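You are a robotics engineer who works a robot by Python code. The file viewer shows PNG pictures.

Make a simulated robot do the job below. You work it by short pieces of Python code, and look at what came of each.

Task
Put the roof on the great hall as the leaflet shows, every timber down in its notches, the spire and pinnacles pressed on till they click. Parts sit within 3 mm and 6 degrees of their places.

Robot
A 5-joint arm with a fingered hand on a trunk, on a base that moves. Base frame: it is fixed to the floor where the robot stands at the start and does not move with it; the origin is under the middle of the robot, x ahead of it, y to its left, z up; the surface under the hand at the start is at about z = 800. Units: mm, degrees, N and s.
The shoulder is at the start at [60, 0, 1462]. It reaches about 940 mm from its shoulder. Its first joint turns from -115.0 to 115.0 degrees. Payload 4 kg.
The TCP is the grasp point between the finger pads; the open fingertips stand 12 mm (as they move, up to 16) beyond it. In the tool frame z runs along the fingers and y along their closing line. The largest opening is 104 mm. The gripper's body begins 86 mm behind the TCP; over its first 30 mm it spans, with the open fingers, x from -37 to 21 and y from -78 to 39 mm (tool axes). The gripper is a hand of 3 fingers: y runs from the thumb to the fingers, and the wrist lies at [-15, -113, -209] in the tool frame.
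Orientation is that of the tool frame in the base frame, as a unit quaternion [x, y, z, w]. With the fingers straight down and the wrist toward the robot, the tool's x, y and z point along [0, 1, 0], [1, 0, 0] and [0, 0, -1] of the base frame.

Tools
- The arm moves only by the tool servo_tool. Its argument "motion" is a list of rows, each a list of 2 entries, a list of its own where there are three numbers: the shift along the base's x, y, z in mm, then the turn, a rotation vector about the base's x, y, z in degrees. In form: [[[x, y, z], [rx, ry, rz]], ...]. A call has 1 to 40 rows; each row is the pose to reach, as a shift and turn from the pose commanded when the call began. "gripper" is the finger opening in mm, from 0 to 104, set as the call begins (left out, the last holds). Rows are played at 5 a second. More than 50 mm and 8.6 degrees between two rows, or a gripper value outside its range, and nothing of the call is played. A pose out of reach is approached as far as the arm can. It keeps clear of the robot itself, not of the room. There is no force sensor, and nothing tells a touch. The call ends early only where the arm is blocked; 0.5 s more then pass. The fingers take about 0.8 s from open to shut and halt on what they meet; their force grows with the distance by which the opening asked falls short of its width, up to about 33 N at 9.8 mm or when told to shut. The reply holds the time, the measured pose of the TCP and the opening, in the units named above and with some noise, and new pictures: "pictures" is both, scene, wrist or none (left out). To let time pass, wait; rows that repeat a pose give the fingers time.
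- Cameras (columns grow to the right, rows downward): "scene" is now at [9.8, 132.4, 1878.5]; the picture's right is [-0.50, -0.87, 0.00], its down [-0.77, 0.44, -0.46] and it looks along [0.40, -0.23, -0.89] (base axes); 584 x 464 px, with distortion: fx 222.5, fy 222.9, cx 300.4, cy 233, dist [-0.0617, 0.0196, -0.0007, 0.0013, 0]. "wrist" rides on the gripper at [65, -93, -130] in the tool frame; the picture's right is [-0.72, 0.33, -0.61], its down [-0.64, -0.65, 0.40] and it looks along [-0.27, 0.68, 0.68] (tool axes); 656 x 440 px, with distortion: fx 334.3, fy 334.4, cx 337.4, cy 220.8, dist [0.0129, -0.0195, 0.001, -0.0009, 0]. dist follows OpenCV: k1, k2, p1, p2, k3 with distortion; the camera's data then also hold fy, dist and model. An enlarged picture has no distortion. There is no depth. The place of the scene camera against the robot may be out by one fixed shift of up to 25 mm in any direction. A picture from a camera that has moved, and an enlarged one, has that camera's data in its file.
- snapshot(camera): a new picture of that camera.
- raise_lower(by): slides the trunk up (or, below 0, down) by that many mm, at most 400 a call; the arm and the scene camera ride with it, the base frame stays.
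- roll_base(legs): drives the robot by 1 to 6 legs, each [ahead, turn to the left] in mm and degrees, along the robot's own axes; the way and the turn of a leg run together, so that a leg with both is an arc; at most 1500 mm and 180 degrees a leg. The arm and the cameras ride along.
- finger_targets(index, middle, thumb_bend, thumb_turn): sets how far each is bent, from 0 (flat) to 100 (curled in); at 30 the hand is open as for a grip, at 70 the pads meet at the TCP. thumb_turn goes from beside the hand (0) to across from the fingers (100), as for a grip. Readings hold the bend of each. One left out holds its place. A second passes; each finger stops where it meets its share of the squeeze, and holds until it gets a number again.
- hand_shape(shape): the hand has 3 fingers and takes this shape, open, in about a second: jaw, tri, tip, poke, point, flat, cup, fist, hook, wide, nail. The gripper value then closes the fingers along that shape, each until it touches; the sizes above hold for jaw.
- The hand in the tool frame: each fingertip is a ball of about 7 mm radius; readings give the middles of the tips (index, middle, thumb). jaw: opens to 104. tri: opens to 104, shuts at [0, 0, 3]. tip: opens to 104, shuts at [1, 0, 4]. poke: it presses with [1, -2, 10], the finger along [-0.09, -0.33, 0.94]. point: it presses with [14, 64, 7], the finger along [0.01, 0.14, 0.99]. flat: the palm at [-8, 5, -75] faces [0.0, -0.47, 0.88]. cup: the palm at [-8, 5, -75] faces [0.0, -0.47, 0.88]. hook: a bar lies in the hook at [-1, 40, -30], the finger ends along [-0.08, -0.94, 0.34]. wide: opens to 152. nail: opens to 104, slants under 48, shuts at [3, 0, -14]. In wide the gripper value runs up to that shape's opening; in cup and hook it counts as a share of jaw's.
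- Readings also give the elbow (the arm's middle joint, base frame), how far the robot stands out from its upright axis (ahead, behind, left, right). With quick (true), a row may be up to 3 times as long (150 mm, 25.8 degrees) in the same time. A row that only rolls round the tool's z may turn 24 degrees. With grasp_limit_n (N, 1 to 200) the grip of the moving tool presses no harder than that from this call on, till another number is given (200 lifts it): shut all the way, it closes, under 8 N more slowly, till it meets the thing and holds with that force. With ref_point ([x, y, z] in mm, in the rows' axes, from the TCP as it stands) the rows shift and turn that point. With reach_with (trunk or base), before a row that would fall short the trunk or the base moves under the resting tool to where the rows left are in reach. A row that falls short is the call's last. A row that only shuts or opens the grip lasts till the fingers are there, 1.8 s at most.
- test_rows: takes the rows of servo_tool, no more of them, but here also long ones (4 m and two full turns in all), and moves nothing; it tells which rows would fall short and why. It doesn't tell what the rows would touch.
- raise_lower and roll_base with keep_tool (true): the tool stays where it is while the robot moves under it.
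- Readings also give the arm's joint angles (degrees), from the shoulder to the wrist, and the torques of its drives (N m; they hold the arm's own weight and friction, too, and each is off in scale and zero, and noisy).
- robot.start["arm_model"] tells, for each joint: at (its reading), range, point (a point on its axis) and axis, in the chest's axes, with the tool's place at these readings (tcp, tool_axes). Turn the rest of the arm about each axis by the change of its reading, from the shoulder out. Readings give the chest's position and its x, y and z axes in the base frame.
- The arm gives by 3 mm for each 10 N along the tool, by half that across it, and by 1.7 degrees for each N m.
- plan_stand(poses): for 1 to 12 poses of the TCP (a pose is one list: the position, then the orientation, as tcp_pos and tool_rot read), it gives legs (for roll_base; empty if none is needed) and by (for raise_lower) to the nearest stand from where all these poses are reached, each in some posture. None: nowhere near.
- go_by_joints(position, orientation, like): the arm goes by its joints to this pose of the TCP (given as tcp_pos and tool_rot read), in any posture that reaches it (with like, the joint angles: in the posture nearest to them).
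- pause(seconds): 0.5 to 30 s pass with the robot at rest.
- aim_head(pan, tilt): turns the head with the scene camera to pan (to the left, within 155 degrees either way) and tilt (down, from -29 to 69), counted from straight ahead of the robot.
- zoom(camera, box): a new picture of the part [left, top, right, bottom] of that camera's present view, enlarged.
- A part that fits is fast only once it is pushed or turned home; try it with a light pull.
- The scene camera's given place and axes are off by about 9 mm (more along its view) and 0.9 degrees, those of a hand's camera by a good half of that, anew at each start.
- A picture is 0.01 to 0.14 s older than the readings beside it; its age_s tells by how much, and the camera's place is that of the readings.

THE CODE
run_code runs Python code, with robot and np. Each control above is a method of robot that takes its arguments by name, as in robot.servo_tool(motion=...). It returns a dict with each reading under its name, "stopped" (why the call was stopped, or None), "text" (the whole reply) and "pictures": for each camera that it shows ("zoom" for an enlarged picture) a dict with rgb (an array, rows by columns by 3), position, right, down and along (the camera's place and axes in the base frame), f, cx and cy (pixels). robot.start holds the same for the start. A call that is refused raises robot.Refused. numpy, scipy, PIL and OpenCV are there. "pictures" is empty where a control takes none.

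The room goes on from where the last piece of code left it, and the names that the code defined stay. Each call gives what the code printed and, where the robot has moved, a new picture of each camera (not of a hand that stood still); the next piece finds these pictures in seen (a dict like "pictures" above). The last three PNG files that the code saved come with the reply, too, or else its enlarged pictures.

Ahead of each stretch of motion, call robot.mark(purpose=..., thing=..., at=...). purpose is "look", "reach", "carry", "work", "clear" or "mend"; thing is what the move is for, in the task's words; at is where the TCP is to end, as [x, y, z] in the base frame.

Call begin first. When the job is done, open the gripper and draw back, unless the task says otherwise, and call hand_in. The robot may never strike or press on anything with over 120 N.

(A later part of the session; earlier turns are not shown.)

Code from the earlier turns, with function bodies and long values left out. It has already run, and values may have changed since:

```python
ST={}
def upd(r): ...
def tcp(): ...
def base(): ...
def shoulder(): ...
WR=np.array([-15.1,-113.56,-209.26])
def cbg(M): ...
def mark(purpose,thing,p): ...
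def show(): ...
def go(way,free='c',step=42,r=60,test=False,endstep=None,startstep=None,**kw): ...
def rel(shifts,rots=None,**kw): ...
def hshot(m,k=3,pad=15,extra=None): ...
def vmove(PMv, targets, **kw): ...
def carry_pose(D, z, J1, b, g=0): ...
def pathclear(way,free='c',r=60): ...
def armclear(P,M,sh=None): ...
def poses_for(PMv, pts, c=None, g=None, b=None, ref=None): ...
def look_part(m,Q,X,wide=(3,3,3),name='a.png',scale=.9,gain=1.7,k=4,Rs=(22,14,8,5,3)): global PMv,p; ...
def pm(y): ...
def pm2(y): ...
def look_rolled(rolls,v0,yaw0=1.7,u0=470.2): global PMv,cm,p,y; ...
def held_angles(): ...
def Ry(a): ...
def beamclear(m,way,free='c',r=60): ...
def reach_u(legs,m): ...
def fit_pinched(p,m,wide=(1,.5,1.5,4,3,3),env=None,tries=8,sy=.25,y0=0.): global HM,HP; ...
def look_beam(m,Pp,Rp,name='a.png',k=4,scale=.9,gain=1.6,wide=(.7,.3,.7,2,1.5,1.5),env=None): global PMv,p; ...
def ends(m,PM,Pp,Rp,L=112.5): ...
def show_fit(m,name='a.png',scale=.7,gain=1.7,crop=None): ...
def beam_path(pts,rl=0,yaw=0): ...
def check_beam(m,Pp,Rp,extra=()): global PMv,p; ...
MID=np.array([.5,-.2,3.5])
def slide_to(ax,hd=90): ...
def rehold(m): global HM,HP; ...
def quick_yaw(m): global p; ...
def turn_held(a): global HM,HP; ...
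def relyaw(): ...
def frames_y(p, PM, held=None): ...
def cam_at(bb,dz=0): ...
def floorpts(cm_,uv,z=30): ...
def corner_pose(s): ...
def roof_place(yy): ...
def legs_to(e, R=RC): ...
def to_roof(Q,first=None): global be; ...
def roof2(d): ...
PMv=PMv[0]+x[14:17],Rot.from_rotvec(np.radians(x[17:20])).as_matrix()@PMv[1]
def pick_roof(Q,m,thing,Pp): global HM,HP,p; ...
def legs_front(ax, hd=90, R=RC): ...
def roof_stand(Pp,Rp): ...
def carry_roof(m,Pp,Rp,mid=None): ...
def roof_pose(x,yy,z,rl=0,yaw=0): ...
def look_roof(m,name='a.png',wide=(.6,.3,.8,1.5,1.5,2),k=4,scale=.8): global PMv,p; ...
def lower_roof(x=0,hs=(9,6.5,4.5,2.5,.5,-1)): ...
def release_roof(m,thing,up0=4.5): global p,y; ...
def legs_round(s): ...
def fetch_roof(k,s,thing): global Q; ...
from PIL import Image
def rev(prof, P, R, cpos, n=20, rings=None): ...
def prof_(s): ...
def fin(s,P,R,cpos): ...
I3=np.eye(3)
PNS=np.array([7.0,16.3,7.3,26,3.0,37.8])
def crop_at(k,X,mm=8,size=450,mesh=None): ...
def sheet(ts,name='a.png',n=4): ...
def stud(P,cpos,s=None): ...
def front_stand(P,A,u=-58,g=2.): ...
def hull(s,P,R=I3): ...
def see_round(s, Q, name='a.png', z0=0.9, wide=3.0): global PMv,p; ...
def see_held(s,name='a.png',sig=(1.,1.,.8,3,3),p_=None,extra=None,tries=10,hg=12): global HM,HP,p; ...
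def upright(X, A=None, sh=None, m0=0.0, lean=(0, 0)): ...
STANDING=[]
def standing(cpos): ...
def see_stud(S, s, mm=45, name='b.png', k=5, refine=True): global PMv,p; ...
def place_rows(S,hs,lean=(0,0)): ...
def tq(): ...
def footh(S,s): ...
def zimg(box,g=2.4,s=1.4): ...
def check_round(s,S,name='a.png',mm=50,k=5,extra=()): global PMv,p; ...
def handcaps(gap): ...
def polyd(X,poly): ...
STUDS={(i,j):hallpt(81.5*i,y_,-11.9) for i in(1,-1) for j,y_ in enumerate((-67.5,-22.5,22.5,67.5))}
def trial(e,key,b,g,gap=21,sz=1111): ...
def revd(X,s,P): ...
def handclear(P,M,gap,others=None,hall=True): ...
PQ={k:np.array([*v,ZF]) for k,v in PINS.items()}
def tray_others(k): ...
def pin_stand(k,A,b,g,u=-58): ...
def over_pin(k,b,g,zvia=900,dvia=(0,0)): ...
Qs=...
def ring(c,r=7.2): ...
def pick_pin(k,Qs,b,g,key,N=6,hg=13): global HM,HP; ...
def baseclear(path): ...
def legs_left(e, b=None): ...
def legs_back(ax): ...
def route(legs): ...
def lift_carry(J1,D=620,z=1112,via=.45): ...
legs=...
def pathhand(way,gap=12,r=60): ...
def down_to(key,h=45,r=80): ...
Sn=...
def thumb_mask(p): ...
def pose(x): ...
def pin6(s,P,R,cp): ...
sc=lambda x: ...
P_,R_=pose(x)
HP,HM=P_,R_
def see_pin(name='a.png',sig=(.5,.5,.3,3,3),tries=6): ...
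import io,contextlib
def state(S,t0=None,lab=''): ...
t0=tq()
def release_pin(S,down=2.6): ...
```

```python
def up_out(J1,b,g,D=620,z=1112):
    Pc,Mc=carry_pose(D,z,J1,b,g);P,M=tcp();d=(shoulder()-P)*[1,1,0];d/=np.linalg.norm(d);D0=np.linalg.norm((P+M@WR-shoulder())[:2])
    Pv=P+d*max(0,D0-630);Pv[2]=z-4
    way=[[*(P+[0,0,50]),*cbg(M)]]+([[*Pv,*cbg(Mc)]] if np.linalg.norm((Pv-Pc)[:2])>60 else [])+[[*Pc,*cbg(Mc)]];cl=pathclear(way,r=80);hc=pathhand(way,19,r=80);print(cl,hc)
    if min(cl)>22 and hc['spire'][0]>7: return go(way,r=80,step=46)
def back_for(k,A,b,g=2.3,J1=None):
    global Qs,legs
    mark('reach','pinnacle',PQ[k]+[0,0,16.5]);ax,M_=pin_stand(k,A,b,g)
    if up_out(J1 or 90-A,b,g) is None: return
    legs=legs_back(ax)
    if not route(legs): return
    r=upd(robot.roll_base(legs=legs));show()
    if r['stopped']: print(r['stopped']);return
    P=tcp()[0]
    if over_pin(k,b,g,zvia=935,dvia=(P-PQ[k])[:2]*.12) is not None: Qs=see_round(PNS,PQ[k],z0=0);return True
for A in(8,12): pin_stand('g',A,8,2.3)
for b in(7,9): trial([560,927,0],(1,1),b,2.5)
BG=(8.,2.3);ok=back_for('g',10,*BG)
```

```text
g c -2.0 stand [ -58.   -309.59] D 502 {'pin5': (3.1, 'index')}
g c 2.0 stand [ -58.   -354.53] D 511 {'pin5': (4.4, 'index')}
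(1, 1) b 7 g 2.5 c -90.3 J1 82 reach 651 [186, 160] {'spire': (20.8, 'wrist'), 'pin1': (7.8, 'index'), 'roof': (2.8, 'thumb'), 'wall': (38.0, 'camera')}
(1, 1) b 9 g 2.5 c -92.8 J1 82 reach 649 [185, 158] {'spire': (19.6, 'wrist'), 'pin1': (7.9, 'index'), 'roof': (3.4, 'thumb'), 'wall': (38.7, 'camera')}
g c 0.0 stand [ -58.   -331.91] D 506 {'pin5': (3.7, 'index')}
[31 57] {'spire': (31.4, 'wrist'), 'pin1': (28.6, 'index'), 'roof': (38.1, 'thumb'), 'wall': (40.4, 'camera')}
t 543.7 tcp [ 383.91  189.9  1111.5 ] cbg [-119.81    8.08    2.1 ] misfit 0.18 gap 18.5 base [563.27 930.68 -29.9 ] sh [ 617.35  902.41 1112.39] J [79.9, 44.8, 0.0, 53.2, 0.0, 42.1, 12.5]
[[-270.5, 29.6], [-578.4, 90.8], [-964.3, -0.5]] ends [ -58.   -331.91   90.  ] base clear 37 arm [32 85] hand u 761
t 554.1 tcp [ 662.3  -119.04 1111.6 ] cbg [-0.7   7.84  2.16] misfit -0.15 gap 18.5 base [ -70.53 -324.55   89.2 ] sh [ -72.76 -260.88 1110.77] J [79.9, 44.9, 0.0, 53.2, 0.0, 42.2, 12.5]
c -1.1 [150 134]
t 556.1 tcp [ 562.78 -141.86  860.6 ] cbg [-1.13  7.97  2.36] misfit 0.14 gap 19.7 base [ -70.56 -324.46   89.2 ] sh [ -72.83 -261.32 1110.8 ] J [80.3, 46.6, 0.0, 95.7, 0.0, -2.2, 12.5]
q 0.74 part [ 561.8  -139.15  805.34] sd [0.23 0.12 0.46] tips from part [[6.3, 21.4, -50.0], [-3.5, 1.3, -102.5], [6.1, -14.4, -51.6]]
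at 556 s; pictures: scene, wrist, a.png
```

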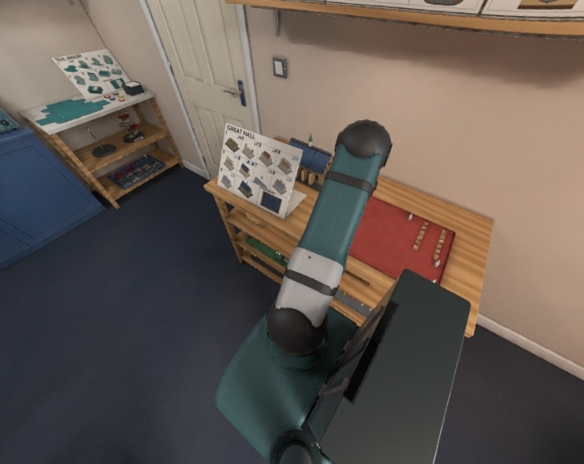

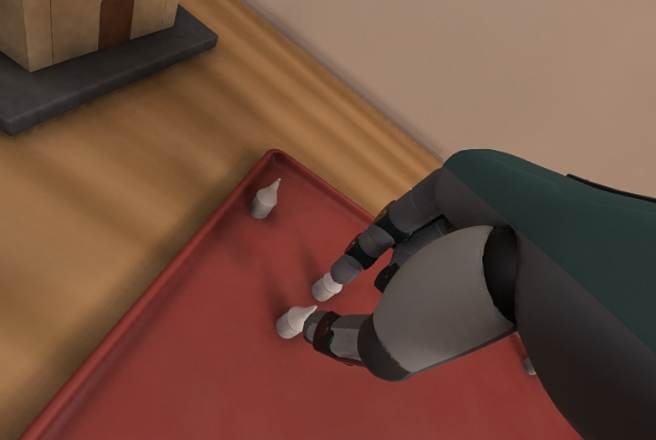

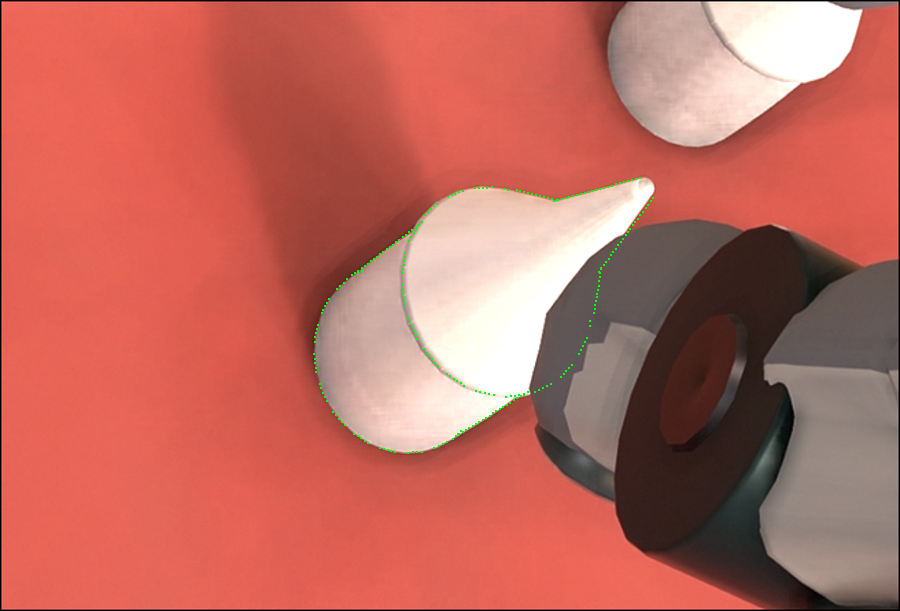

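```python
def pick_pin(k,Qs,b,g,key,N=6,hg=12.6):
    global HP,HM
    T9=poses_for(PMv,[Qs+[0,0,h] for h in (41,29,19,hg+1,hg)],b=b,g=g,ref=MID+[0,-.4,0]);print(handclear(*T9[-1],20,tray_others(k),False));r=vmove(PMv,T9);print(ST['joint torques'])
    PMg=T9[-1];HP=PMg[1].T@(Qs-PMg[0]);HM=PMg[1].T.copy();del PQ[k]
    mark('carry','pinnacle',STUDS[key]+[0,0,16.5])
    r=rel([[0,0,0]]*4+[[0,0,h] for h in (2,8,22,44)],gripper=0,grasp_limit_n=N);print(ST['fingertips'],ST['joint torques'])
    see_pin(sig=(1,1,.5,3,3),tries=10)
KEY=(1,1);pick_pin('g',Qs,*BG,KEY)
```

```text
{'pin5': (3.1, 'index')}
t 557.5 tcp [ 562.03 -139.89  819.5 ] cbg [-1.13  7.97  2.36] misfit -0.10 gap 19.7 base [ -70.56 -324.46   89.2 ] sh [ -72.71 -261.39 1110.8 ] J [80.2, 51.5, 0.0, 94.5, 0.0, -6.0, 12.6]
[1.22, -16.09, -0.07, -5.11, -0.05, -0.53, -0.19]
t 560.2 tcp [ 561.9  -139.82  864.9 ] cbg [-1.13  8.13  2.34] misfit 0.15 gap 8.4 base [ -70.56 -324.46   89.2 ] sh [ -72.71 -261.39 1110.7 ] J [80.2, 45.8, 0.0, 96.0, 0.0, -1.9, 12.6]
[[1.3, 10.0, 4.4], [-7.9, -2.4, -57.5], [0.7, -13.5, 2.8]] [1.54, -15.67, -0.09, -6.13, -0.01, -0.42, -0.22]
held q 0.87 change [-0.63  0.87  0.23 -0.25 -1.59] sd [0.24 0.12 0.35 0.17 0.27] HP [-0.41 -1.41 15.84] lean u,v [-1.6  0.1] tips [[11.3, -0.2, 11.7], [-2.3, -17.8, 71.5], [-12.3, -0.5, 12.9]]
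at 560 s; pictures: scene, wrist, a.png
```

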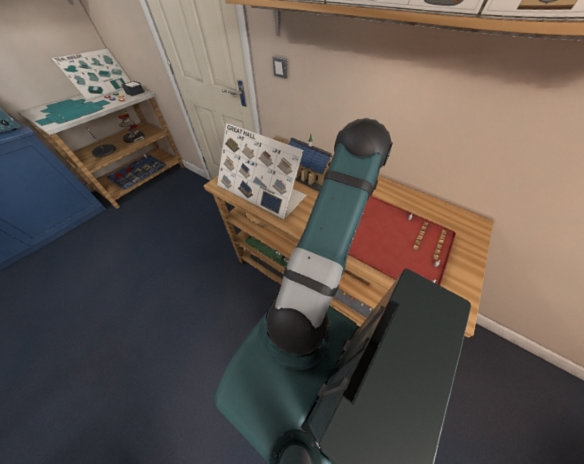

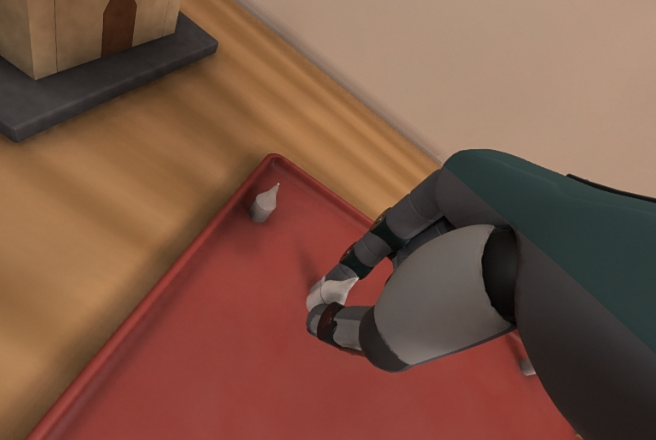

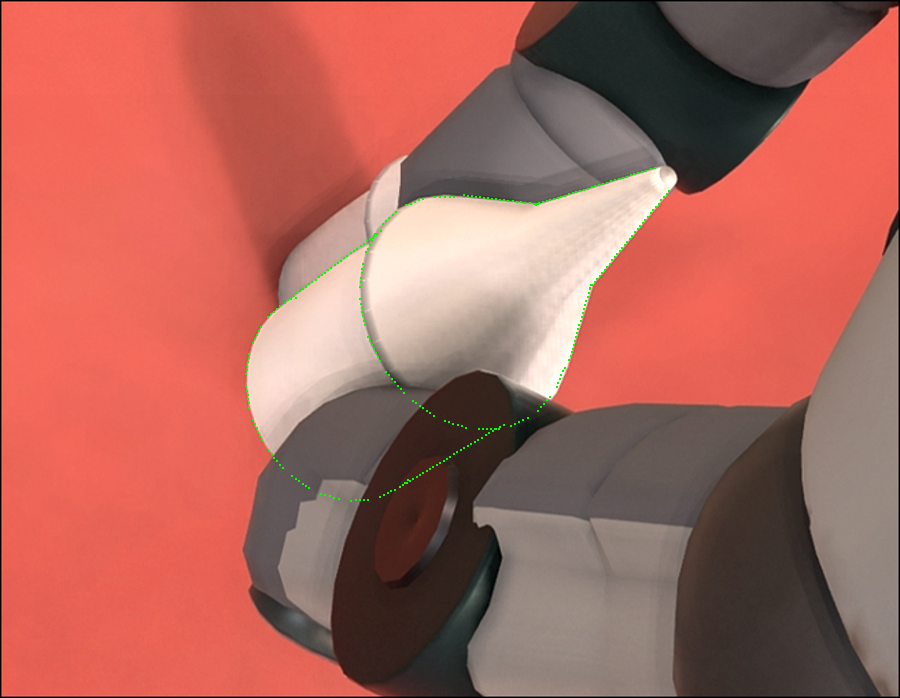

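```python
def carry_pin(key,e,J1,D=620):
    global Sn,legs
    if lift_carry(J1,D) is None: return
    legs=legs_left(e)
    if not route(legs): return
    r=upd(robot.roll_base(legs=legs));show()
    if r['stopped']: print(r['stopped']);return
    see_pin(None);Pt,Mt_=upright(STUDS[key]);print(cbg(Mt_),'reach %.0f'%np.linalg.norm(Pt+Mt_@WR-shoulder()),handclear(Pt,Mt_,19),armclear(Pt,Mt_),baseclear(base()))
    if down_to(key,h=30) is not None:
        see_pin();Sn=see_stud(STUDS[key],PNS,mm=50,k=5);return True
ok=carry_pin(KEY,[556,929,0],82)
```

```text
[ 660.91 -145.75 1112.  ] [-3.37  8.21  0.71] [151 111]
t 562.1 tcp [ 659.55 -145.43 1112.1 ] cbg [-3.41  8.35  0.75] misfit 0.10 gap 8.4 base [ -70.56 -324.46   89.2 ] sh [ -72.81 -261.42 1110.8 ] J [81.9, 44.0, 0.0, 54.5, 0.0, 43.1, 13.3]
[[900.0, 0.5], [573.3, -91.5], [248.2, 1.7]] ends [556. 929.  -0.] base clear 28 arm [32 62] hand u 827
t 572.3 tcp [ 750.79  212.99 1111.5 ] cbg [-91.38   8.22   0.75] misfit 0.16 gap 8.7 base [549.03 939.39   1.1 ] sh [ 611.61  941.56 1110.66] J [81.9, 43.9, 0.0, 54.5, 0.0, 43.0, 13.3]
held q 0.40 change [ 0.46  1.33 -0.08  3.43 -0.54] sd [0.17 0.09 0.26 0.23 0.4 ] HP [ 1.62 -0.88 16.19] lean u,v [-3.4  0.6] tips [[10.8, -1.5, 11.8], [-1.4, -15.0, 74.6], [-12.9, -2.3, 14.2]]
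[-87.51   4.77   0.24] reach 677 {'spire': (19.4, 'wrist'), 'pin1': (6.6, 'index'), 'roof': (0.4, 'thumb'), 'wall': (39.3, 'camera')} [179, 197] [36.72]
[187  77] {'spire': (24.6, 'wrist'), 'roof': (18.1, 'thumb'), 'wall': (39.3, 'camera'), 'pin1': (22.1, 'index')}
t 574.2 tcp [750.95 161.14 917.1 ] cbg [-87.61   4.87   0.25] misfit -0.10 gap 7.2 base [549.03 939.39   1.1 ] sh [ 608.99  941.66 1111.8 ] J [82.2, 68.3, 0.0, 40.4, 0.0, 33.8, 8.1]
held q 0.87 change [-0.04  0.72  0.08 -3.05  2.37] sd [0.15 0.09 0.23 0.14 0.24] HP [ 1.7  -1.42 16.09] lean u,v [ 3.1 -2.2] tips [[9.0, -3.1, 12.1], [-3.9, -19.1, 73.5], [-13.3, -3.2, 12.7]]
fit: [(570, 604, 0.66)]
tool corr [-0.02 -0.07  0.72 -0.08 -0.58  0.15] sd [0.06 0.09 0.11 0.05 0.04 0.03]
fit: [(28, 28, 0.47)]
stud [-0.54 -0.15] [0.08 0.08]
foot - stud [-0.3   0.76 29.69] lean [ 2.6 -2.2]
at 574 s; pictures: scene, wrist, a.png, b.png
```

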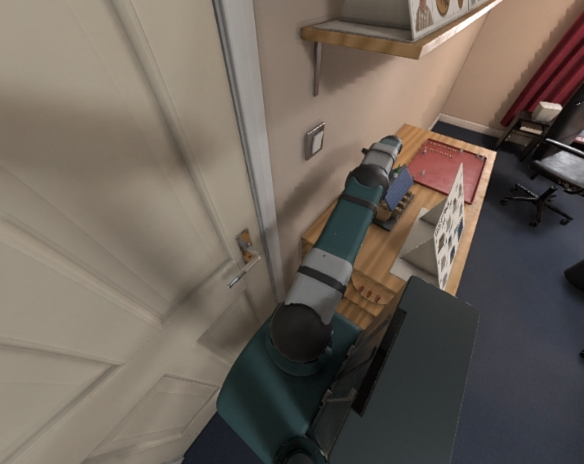

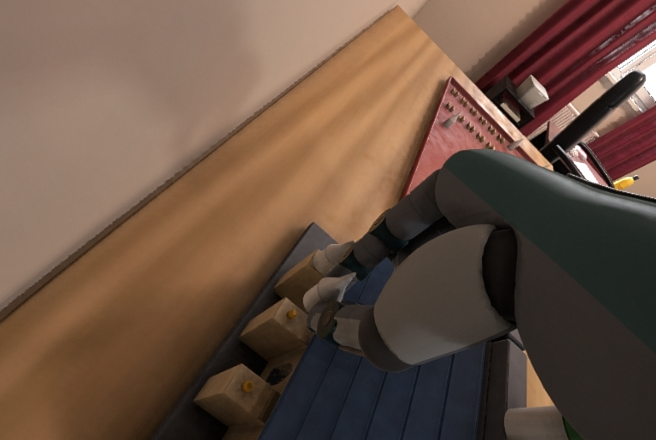

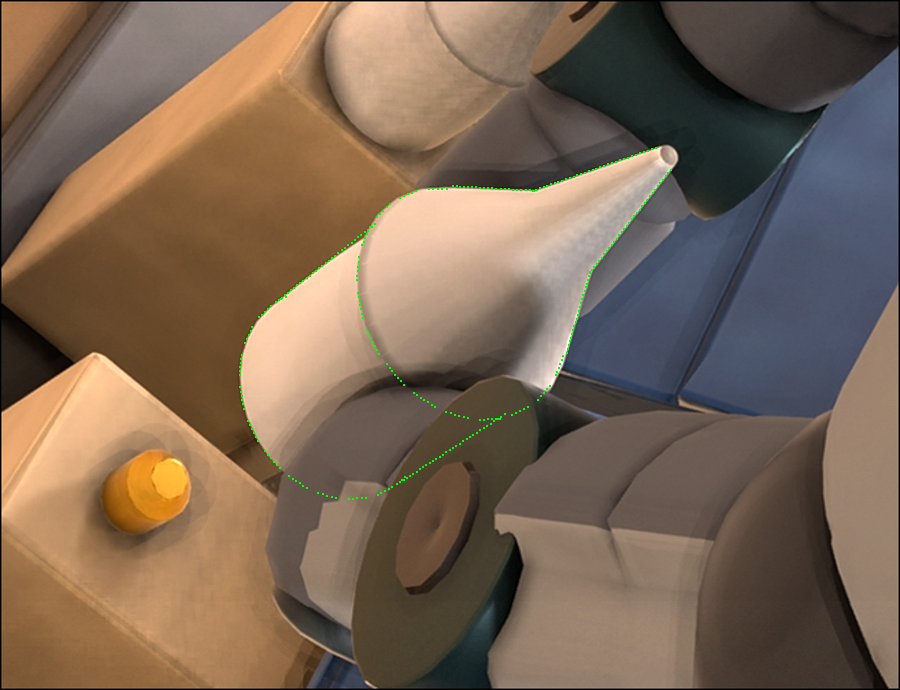

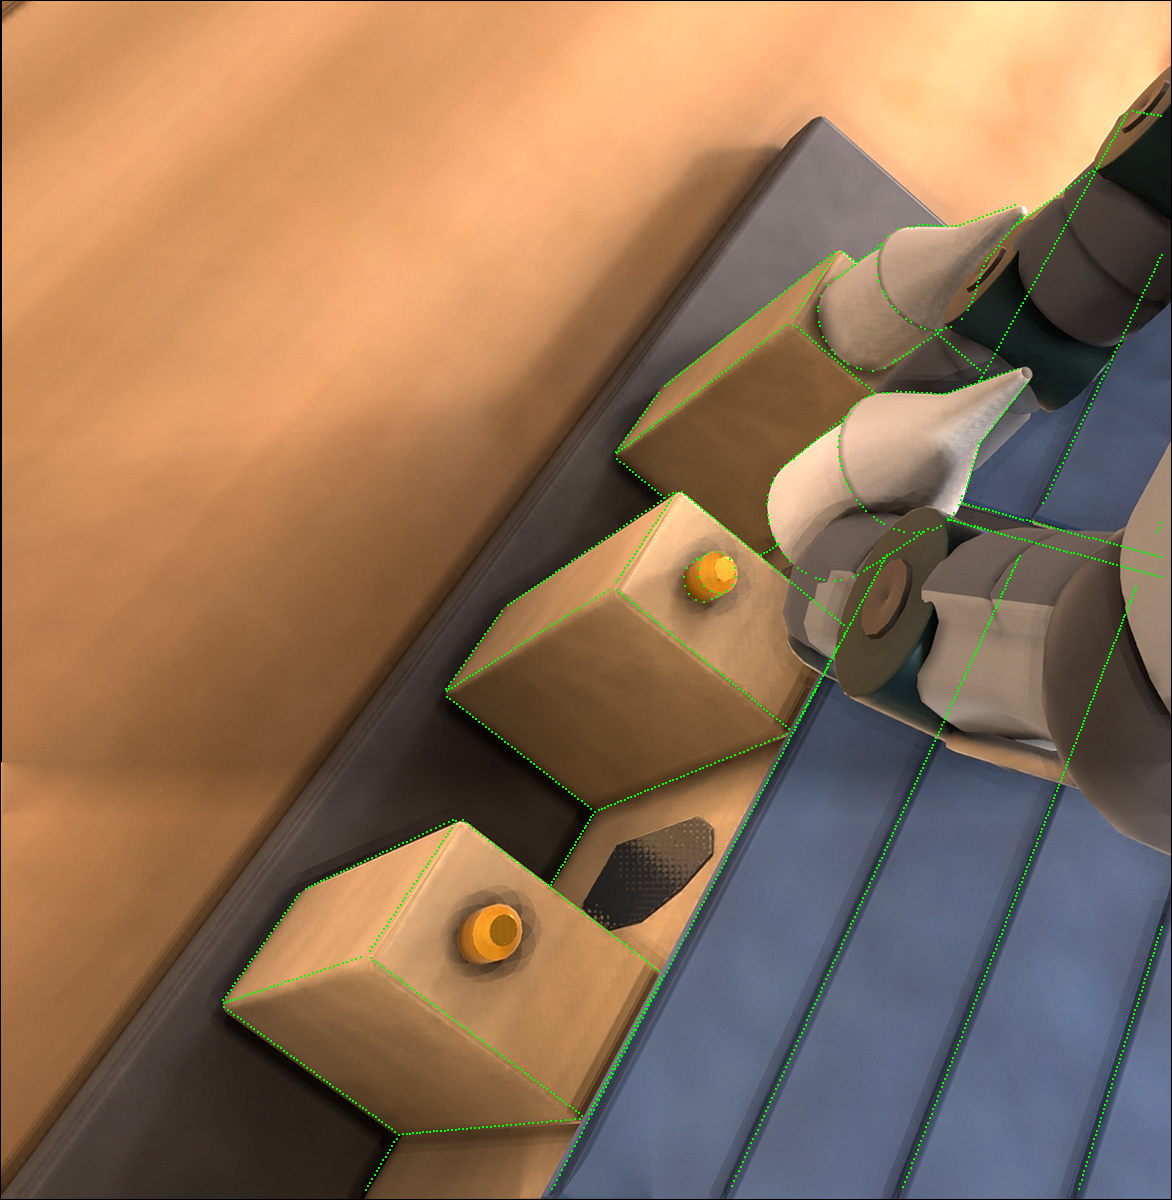

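```python
T_=place_rows(Sn,(23,15,10,8.5),lean=(-.5,0));print(cbg(T_[-1][1]),handclear(*place_rows(Sn,(0,),lean=(-.5,0))[0],8));r=vmove(PMv,T_);t0=tq()
f=state(Sn,t0);print(((np.array(ST['fingertips'])-HP)@HM).round(1).tolist())
```

```text
[-90.83   8.38   2.53] {'spire': (15.6, 'wrist'), 'pin1': (13.3, 'index'), 'roof': (-0.3, 'thumb'), 'wall': (44.4, 'camera')}
t 575.2 tcp [750.73 160.05 896.3 ] cbg [-91.05   7.91   2.56] misfit 0.08 gap 9.7 base [549.03 939.39   1.1 ] sh [ 609.01  941.57 1111.8 ] J [82.4, 67.1, 0.0, 47.2, 0.0, 25.4, 12.1]
 foot [0.38 0.34 9.14] lean [-0.2  1.9] HP [ 1.82 -1.03 15.93] force [0. 0. 0.] gap 9.7
[[11.7, -2.9, 12.5], [-2.7, -18.3, 68.1], [-13.3, -3.3, 12.9]]
at 575 s; pictures: scene, wrist, a.png, b.png
```

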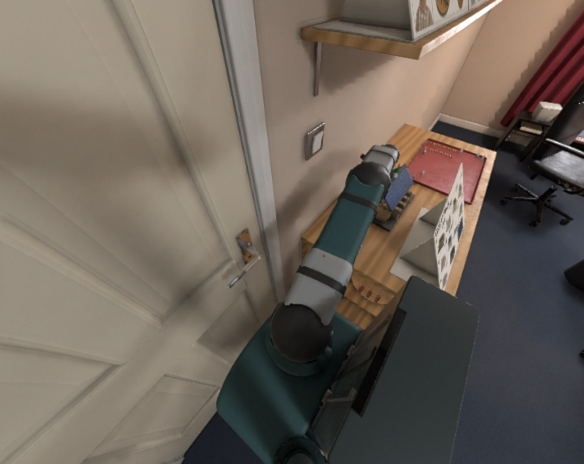

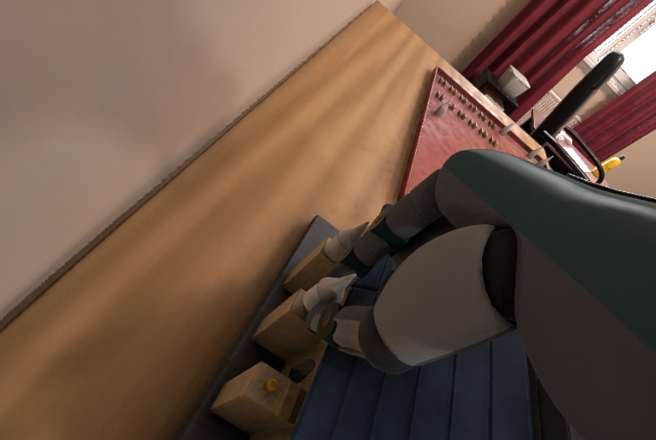

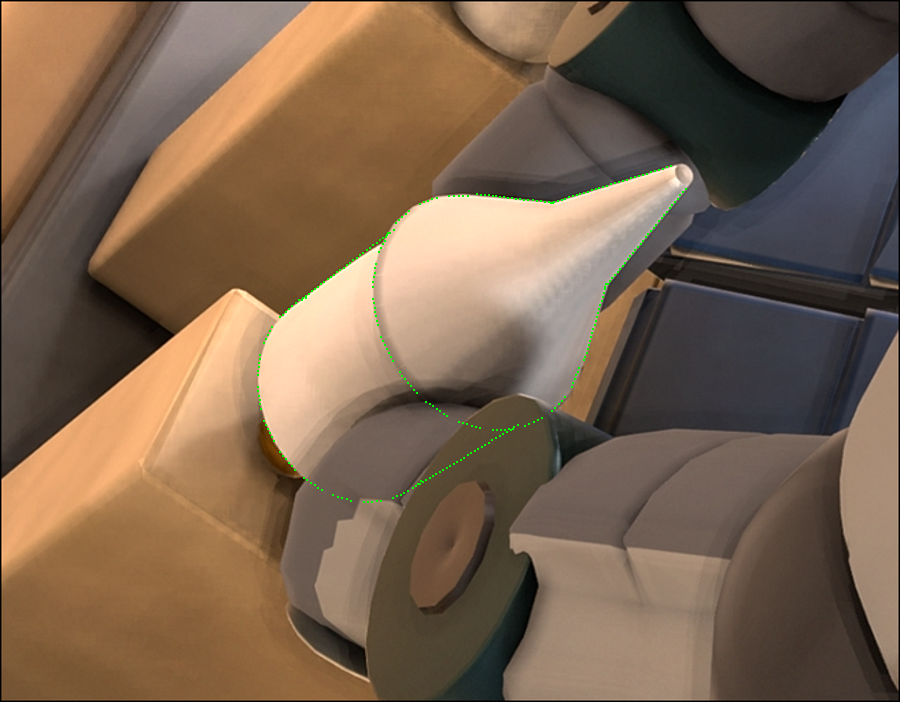

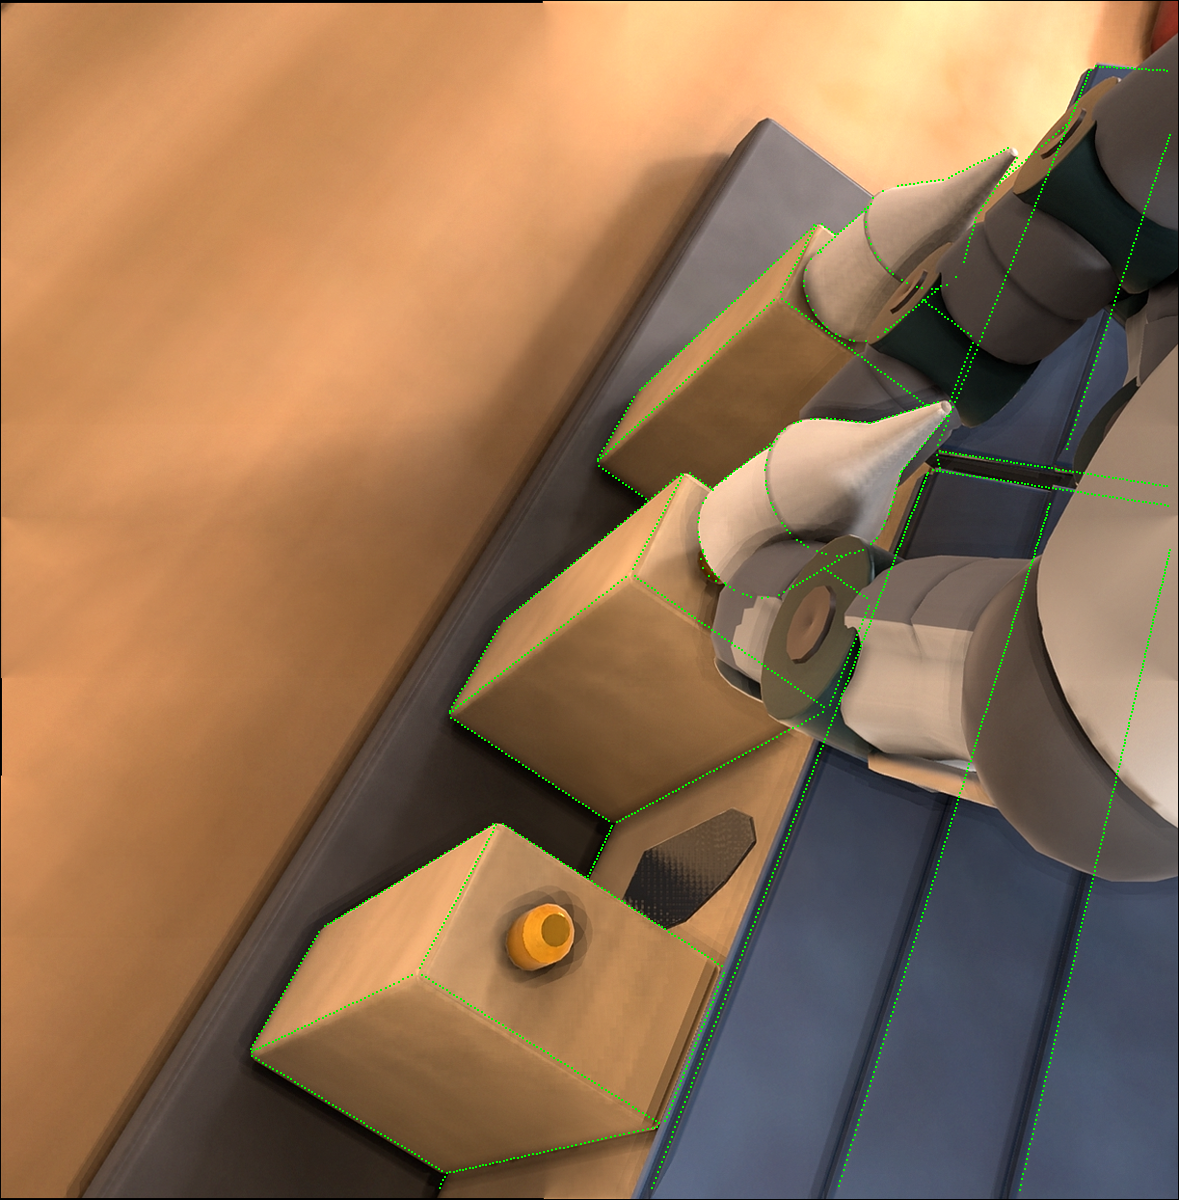

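```python
mark('work','pinnacle',tcp()[0]-[0,0,14])
r=vmove(PMv,place_rows(Sn,(7,5.3,4,2.5,1),lean=(-.3,1.2)));f=state(Sn,t0);print(((np.array(ST['fingertips'])-HP)@HM).round(1).tolist())
```

```text
t 576.5 tcp [749.81 159.27 888.  ] cbg [-91.57   8.04   1.81] misfit -0.05 gap 10.0 base [549.03 939.39   1.1 ] sh [ 608.99  941.66 1111.8 ] J [82.5, 68.6, 0.0, 45.5, 0.0, 26.4, 12.6]
 foot [ 0.2  -0.52  0.9 ] lean [-3.1  0.7] HP [ 2.37 -1.12 15.76] force [-0.2  0.2  0. ] gap 10.0
[[11.7, -2.8, 12.6], [-3.3, -15.6, 68.6], [-13.3, -3.2, 12.7]]
at 577 s; pictures: scene, wrist, a.png, b.png
```

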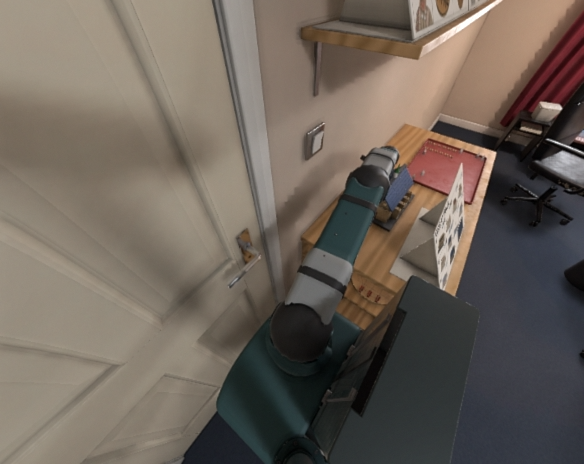

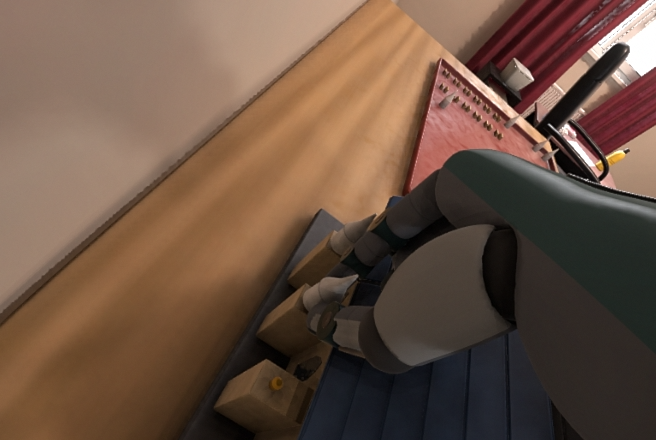

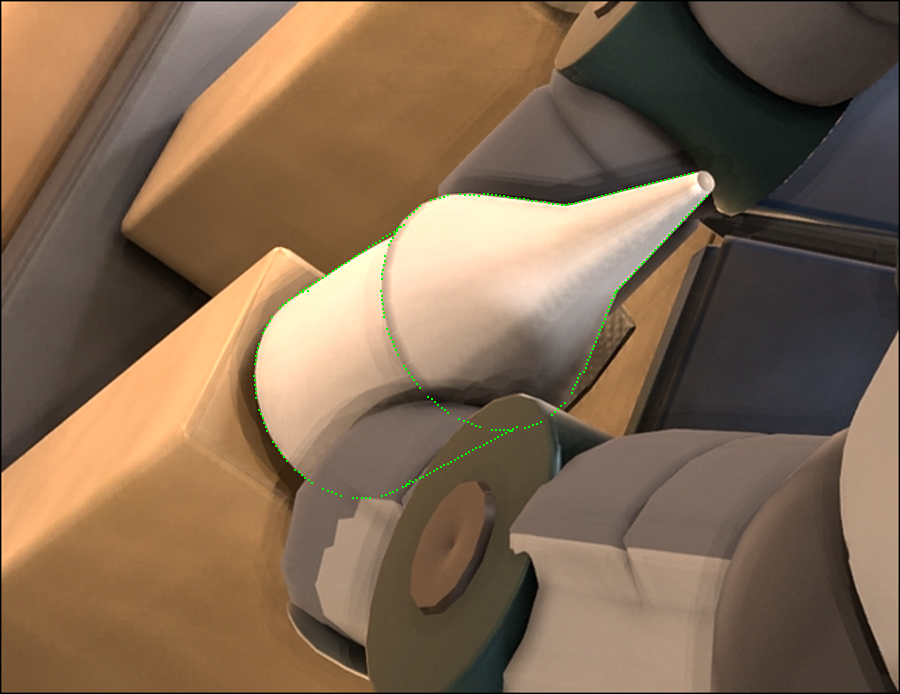

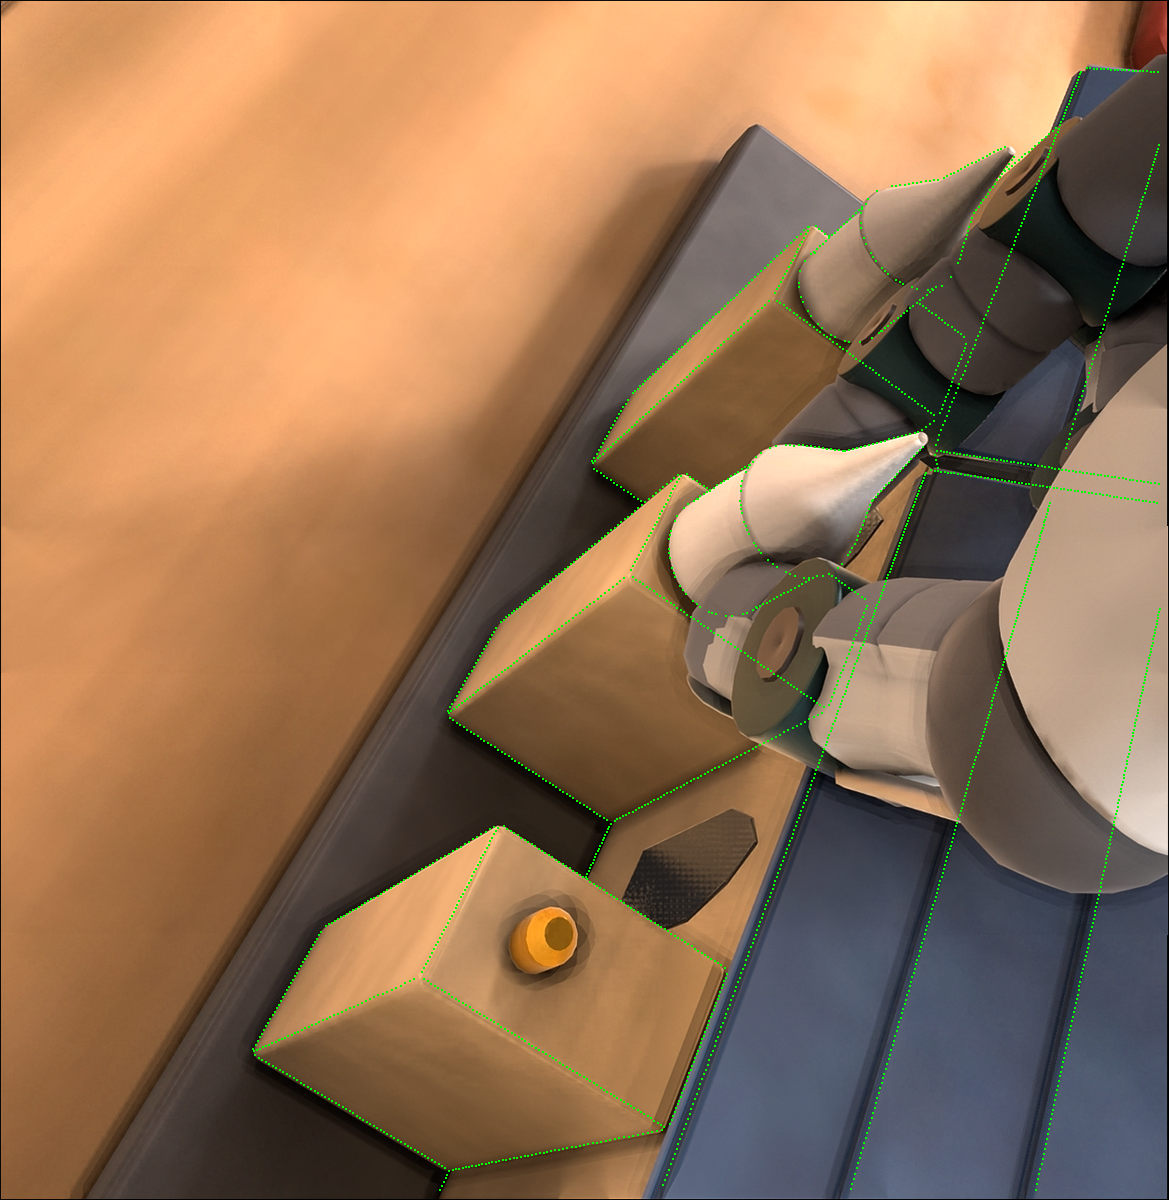

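```python
r=rel([[.4,0,-2],[.7,0,-4.3],[.7,0,-6.8]]);f1=state(Sn,t0,'pressed')
if f1[2]<.6: r=rel([[0,0,4],[0,0,7],[0,0,9.2]]);f2=state(Sn,t0,'pulled')
```

```text
t 577.8 tcp [751.47 158.9  885.  ] cbg [-91.35   8.05   1.94] misfit 0.07 gap 9.2 base [549.03 939.39   1.1 ] sh [ 608.79  943.88 1111.11] J [82.4, 68.9, 0.0, 45.5, 0.0, 25.9, 12.6]
pressed foot [-0.   -0.72 -1.45] lean [-0.3  0. ] HP [ 1.58 -0.76 15.26] force [4.1 4.7 4.7] gap 9.2
t 578.9 tcp [751.1  159.84 888.7 ] cbg [-91.56   8.02   1.7 ] misfit -0.09 gap 8.7 base [549.03 939.39   1.1 ] sh [ 609.96  940.78 1111.3 ] J [82.4, 68.4, 0.0, 45.8, 0.0, 26.4, 12.6]
pulled foot [0.26 0.35 1.06] lean [0.3 0.8] HP [ 1.75 -1.62 15.72] force [-3.9 -5.2 -2.6] gap 8.7
at 579 s; pictures: scene, wrist, a.png, b.png
```

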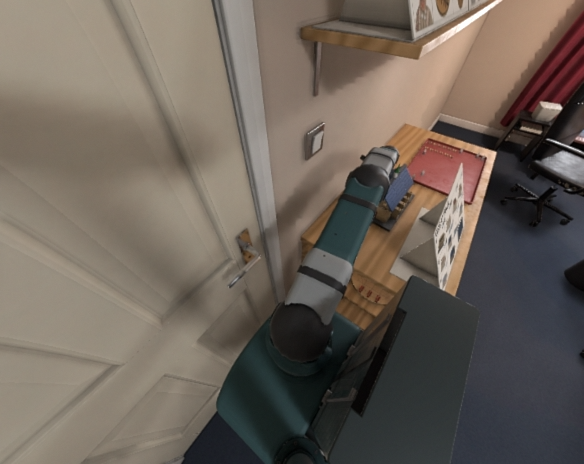

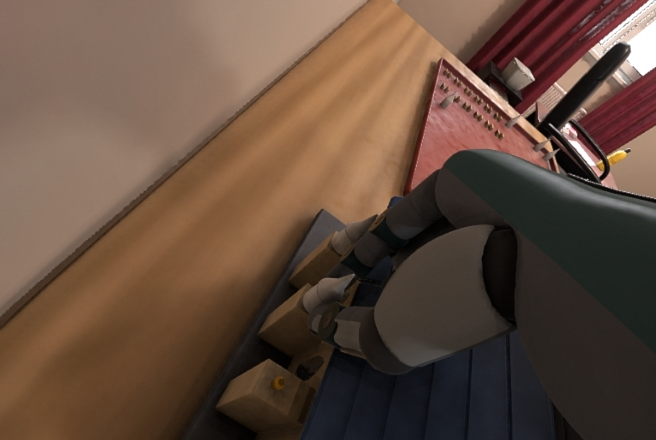

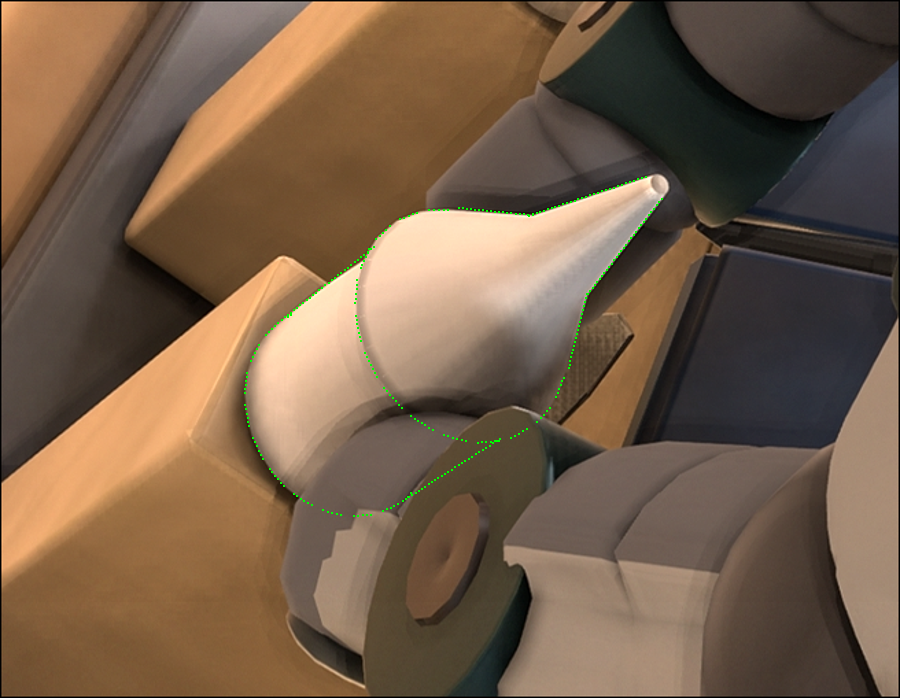

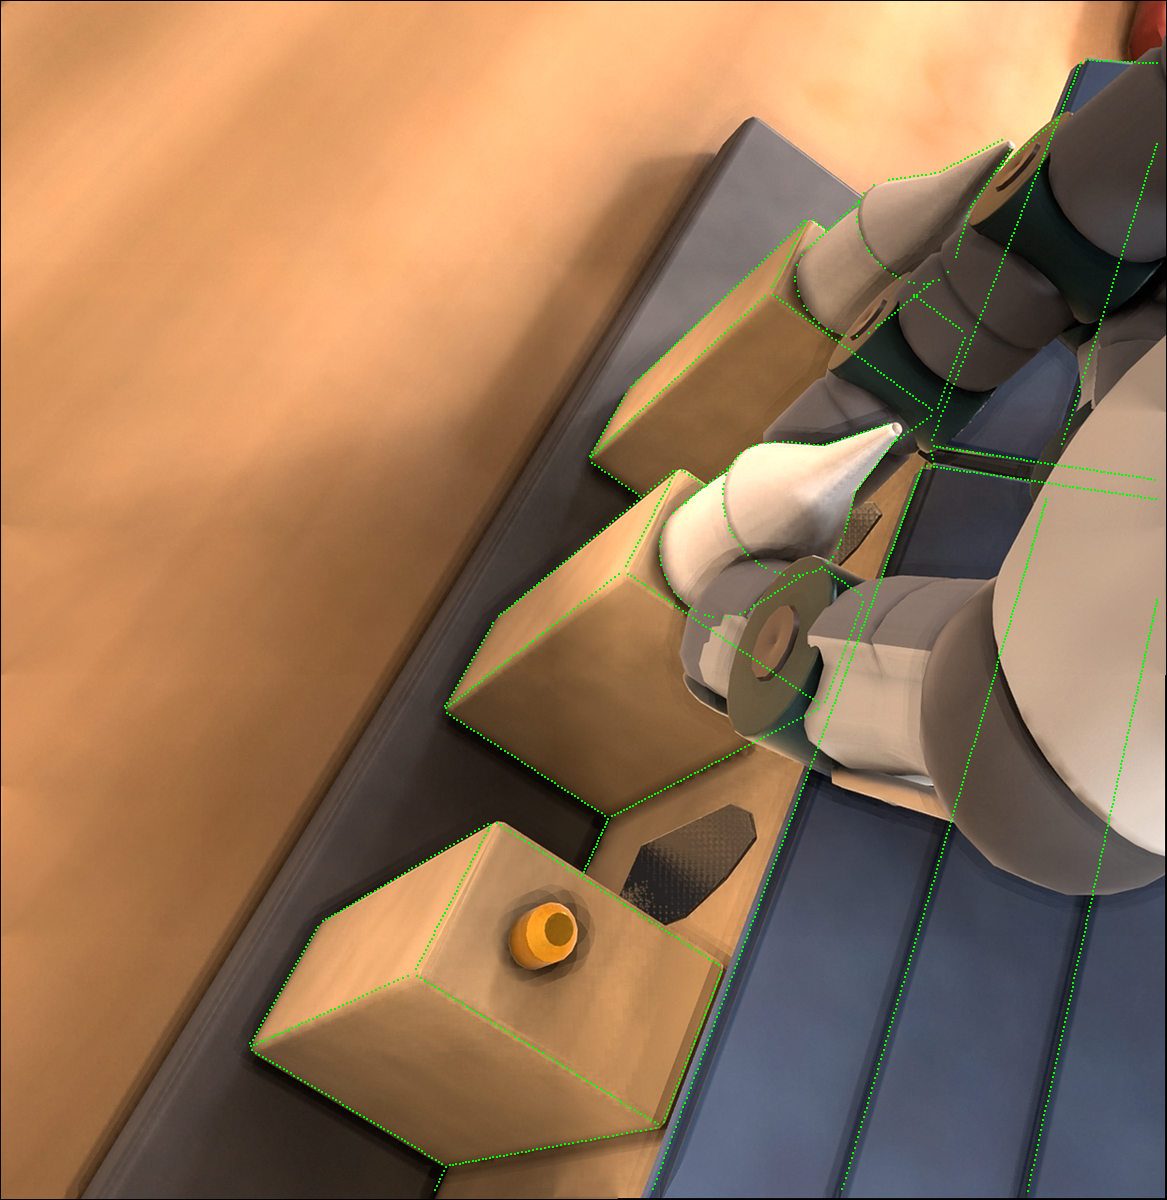

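```python
def seat(f): return round(float(f[2]-(f[0]*.5+f[1]*.7)/.74*.8),2)
ia=zimg([280,265,350,325],s=1.3)
r=rel([[0,0,-4],[0,0,-8],[0,0,-11.5]]);f1=state(Sn,t0,'pressed');ib=zimg([280,265,350,325],s=1.3)
r=rel([[0,0,4],[0,0,8],[0,0,10]]);f2=state(Sn,t0,'pulled');ic=zimg([280,265,350,325],s=1.3);print(seat(f1),seat(f2))
im=Image.new('RGB',(1800,ia.height))
for i,t in enumerate((ia,ib,ic)): im.paste(t.crop((60,0,660,t.height)),(600*i,0))
im.save('c.png')
```

```text
t 580.0 tcp [750.89 158.74 885.6 ] cbg [-91.47   8.17   1.91] misfit 0.14 gap 8.4 base [549.03 939.39   1.1 ] sh [ 608.51  943.39 1111.72] J [82.4, 69.1, 0.0, 45.3, 0.0, 25.8, 12.7]
pressed foot [-0.28 -0.86 -1.14] lean [-0.6 -0.2] HP [ 1.39 -1.34 15.18] force [5.5 7.1 5. ] gap 8.4
t 581.1 tcp [749.29 160.37 887.7 ] cbg [-91.45   8.02   1.71] misfit 0.07 gap 6.9 base [549.03 939.39   1.1 ] sh [ 608.42  941.08 1111.01] J [82.4, 68.5, 0.0, 45.8, 0.0, 26.2, 12.6]
pulled foot [0.16 0.09 0.57] lean [0.1 0.6] HP [ 1.85 -1.57 15.45] force [-2.  -2.8 -0.6] gap 6.9
-0.34 0.42
at 581 s; pictures: scene, wrist, a.png, b.png, c.png
```

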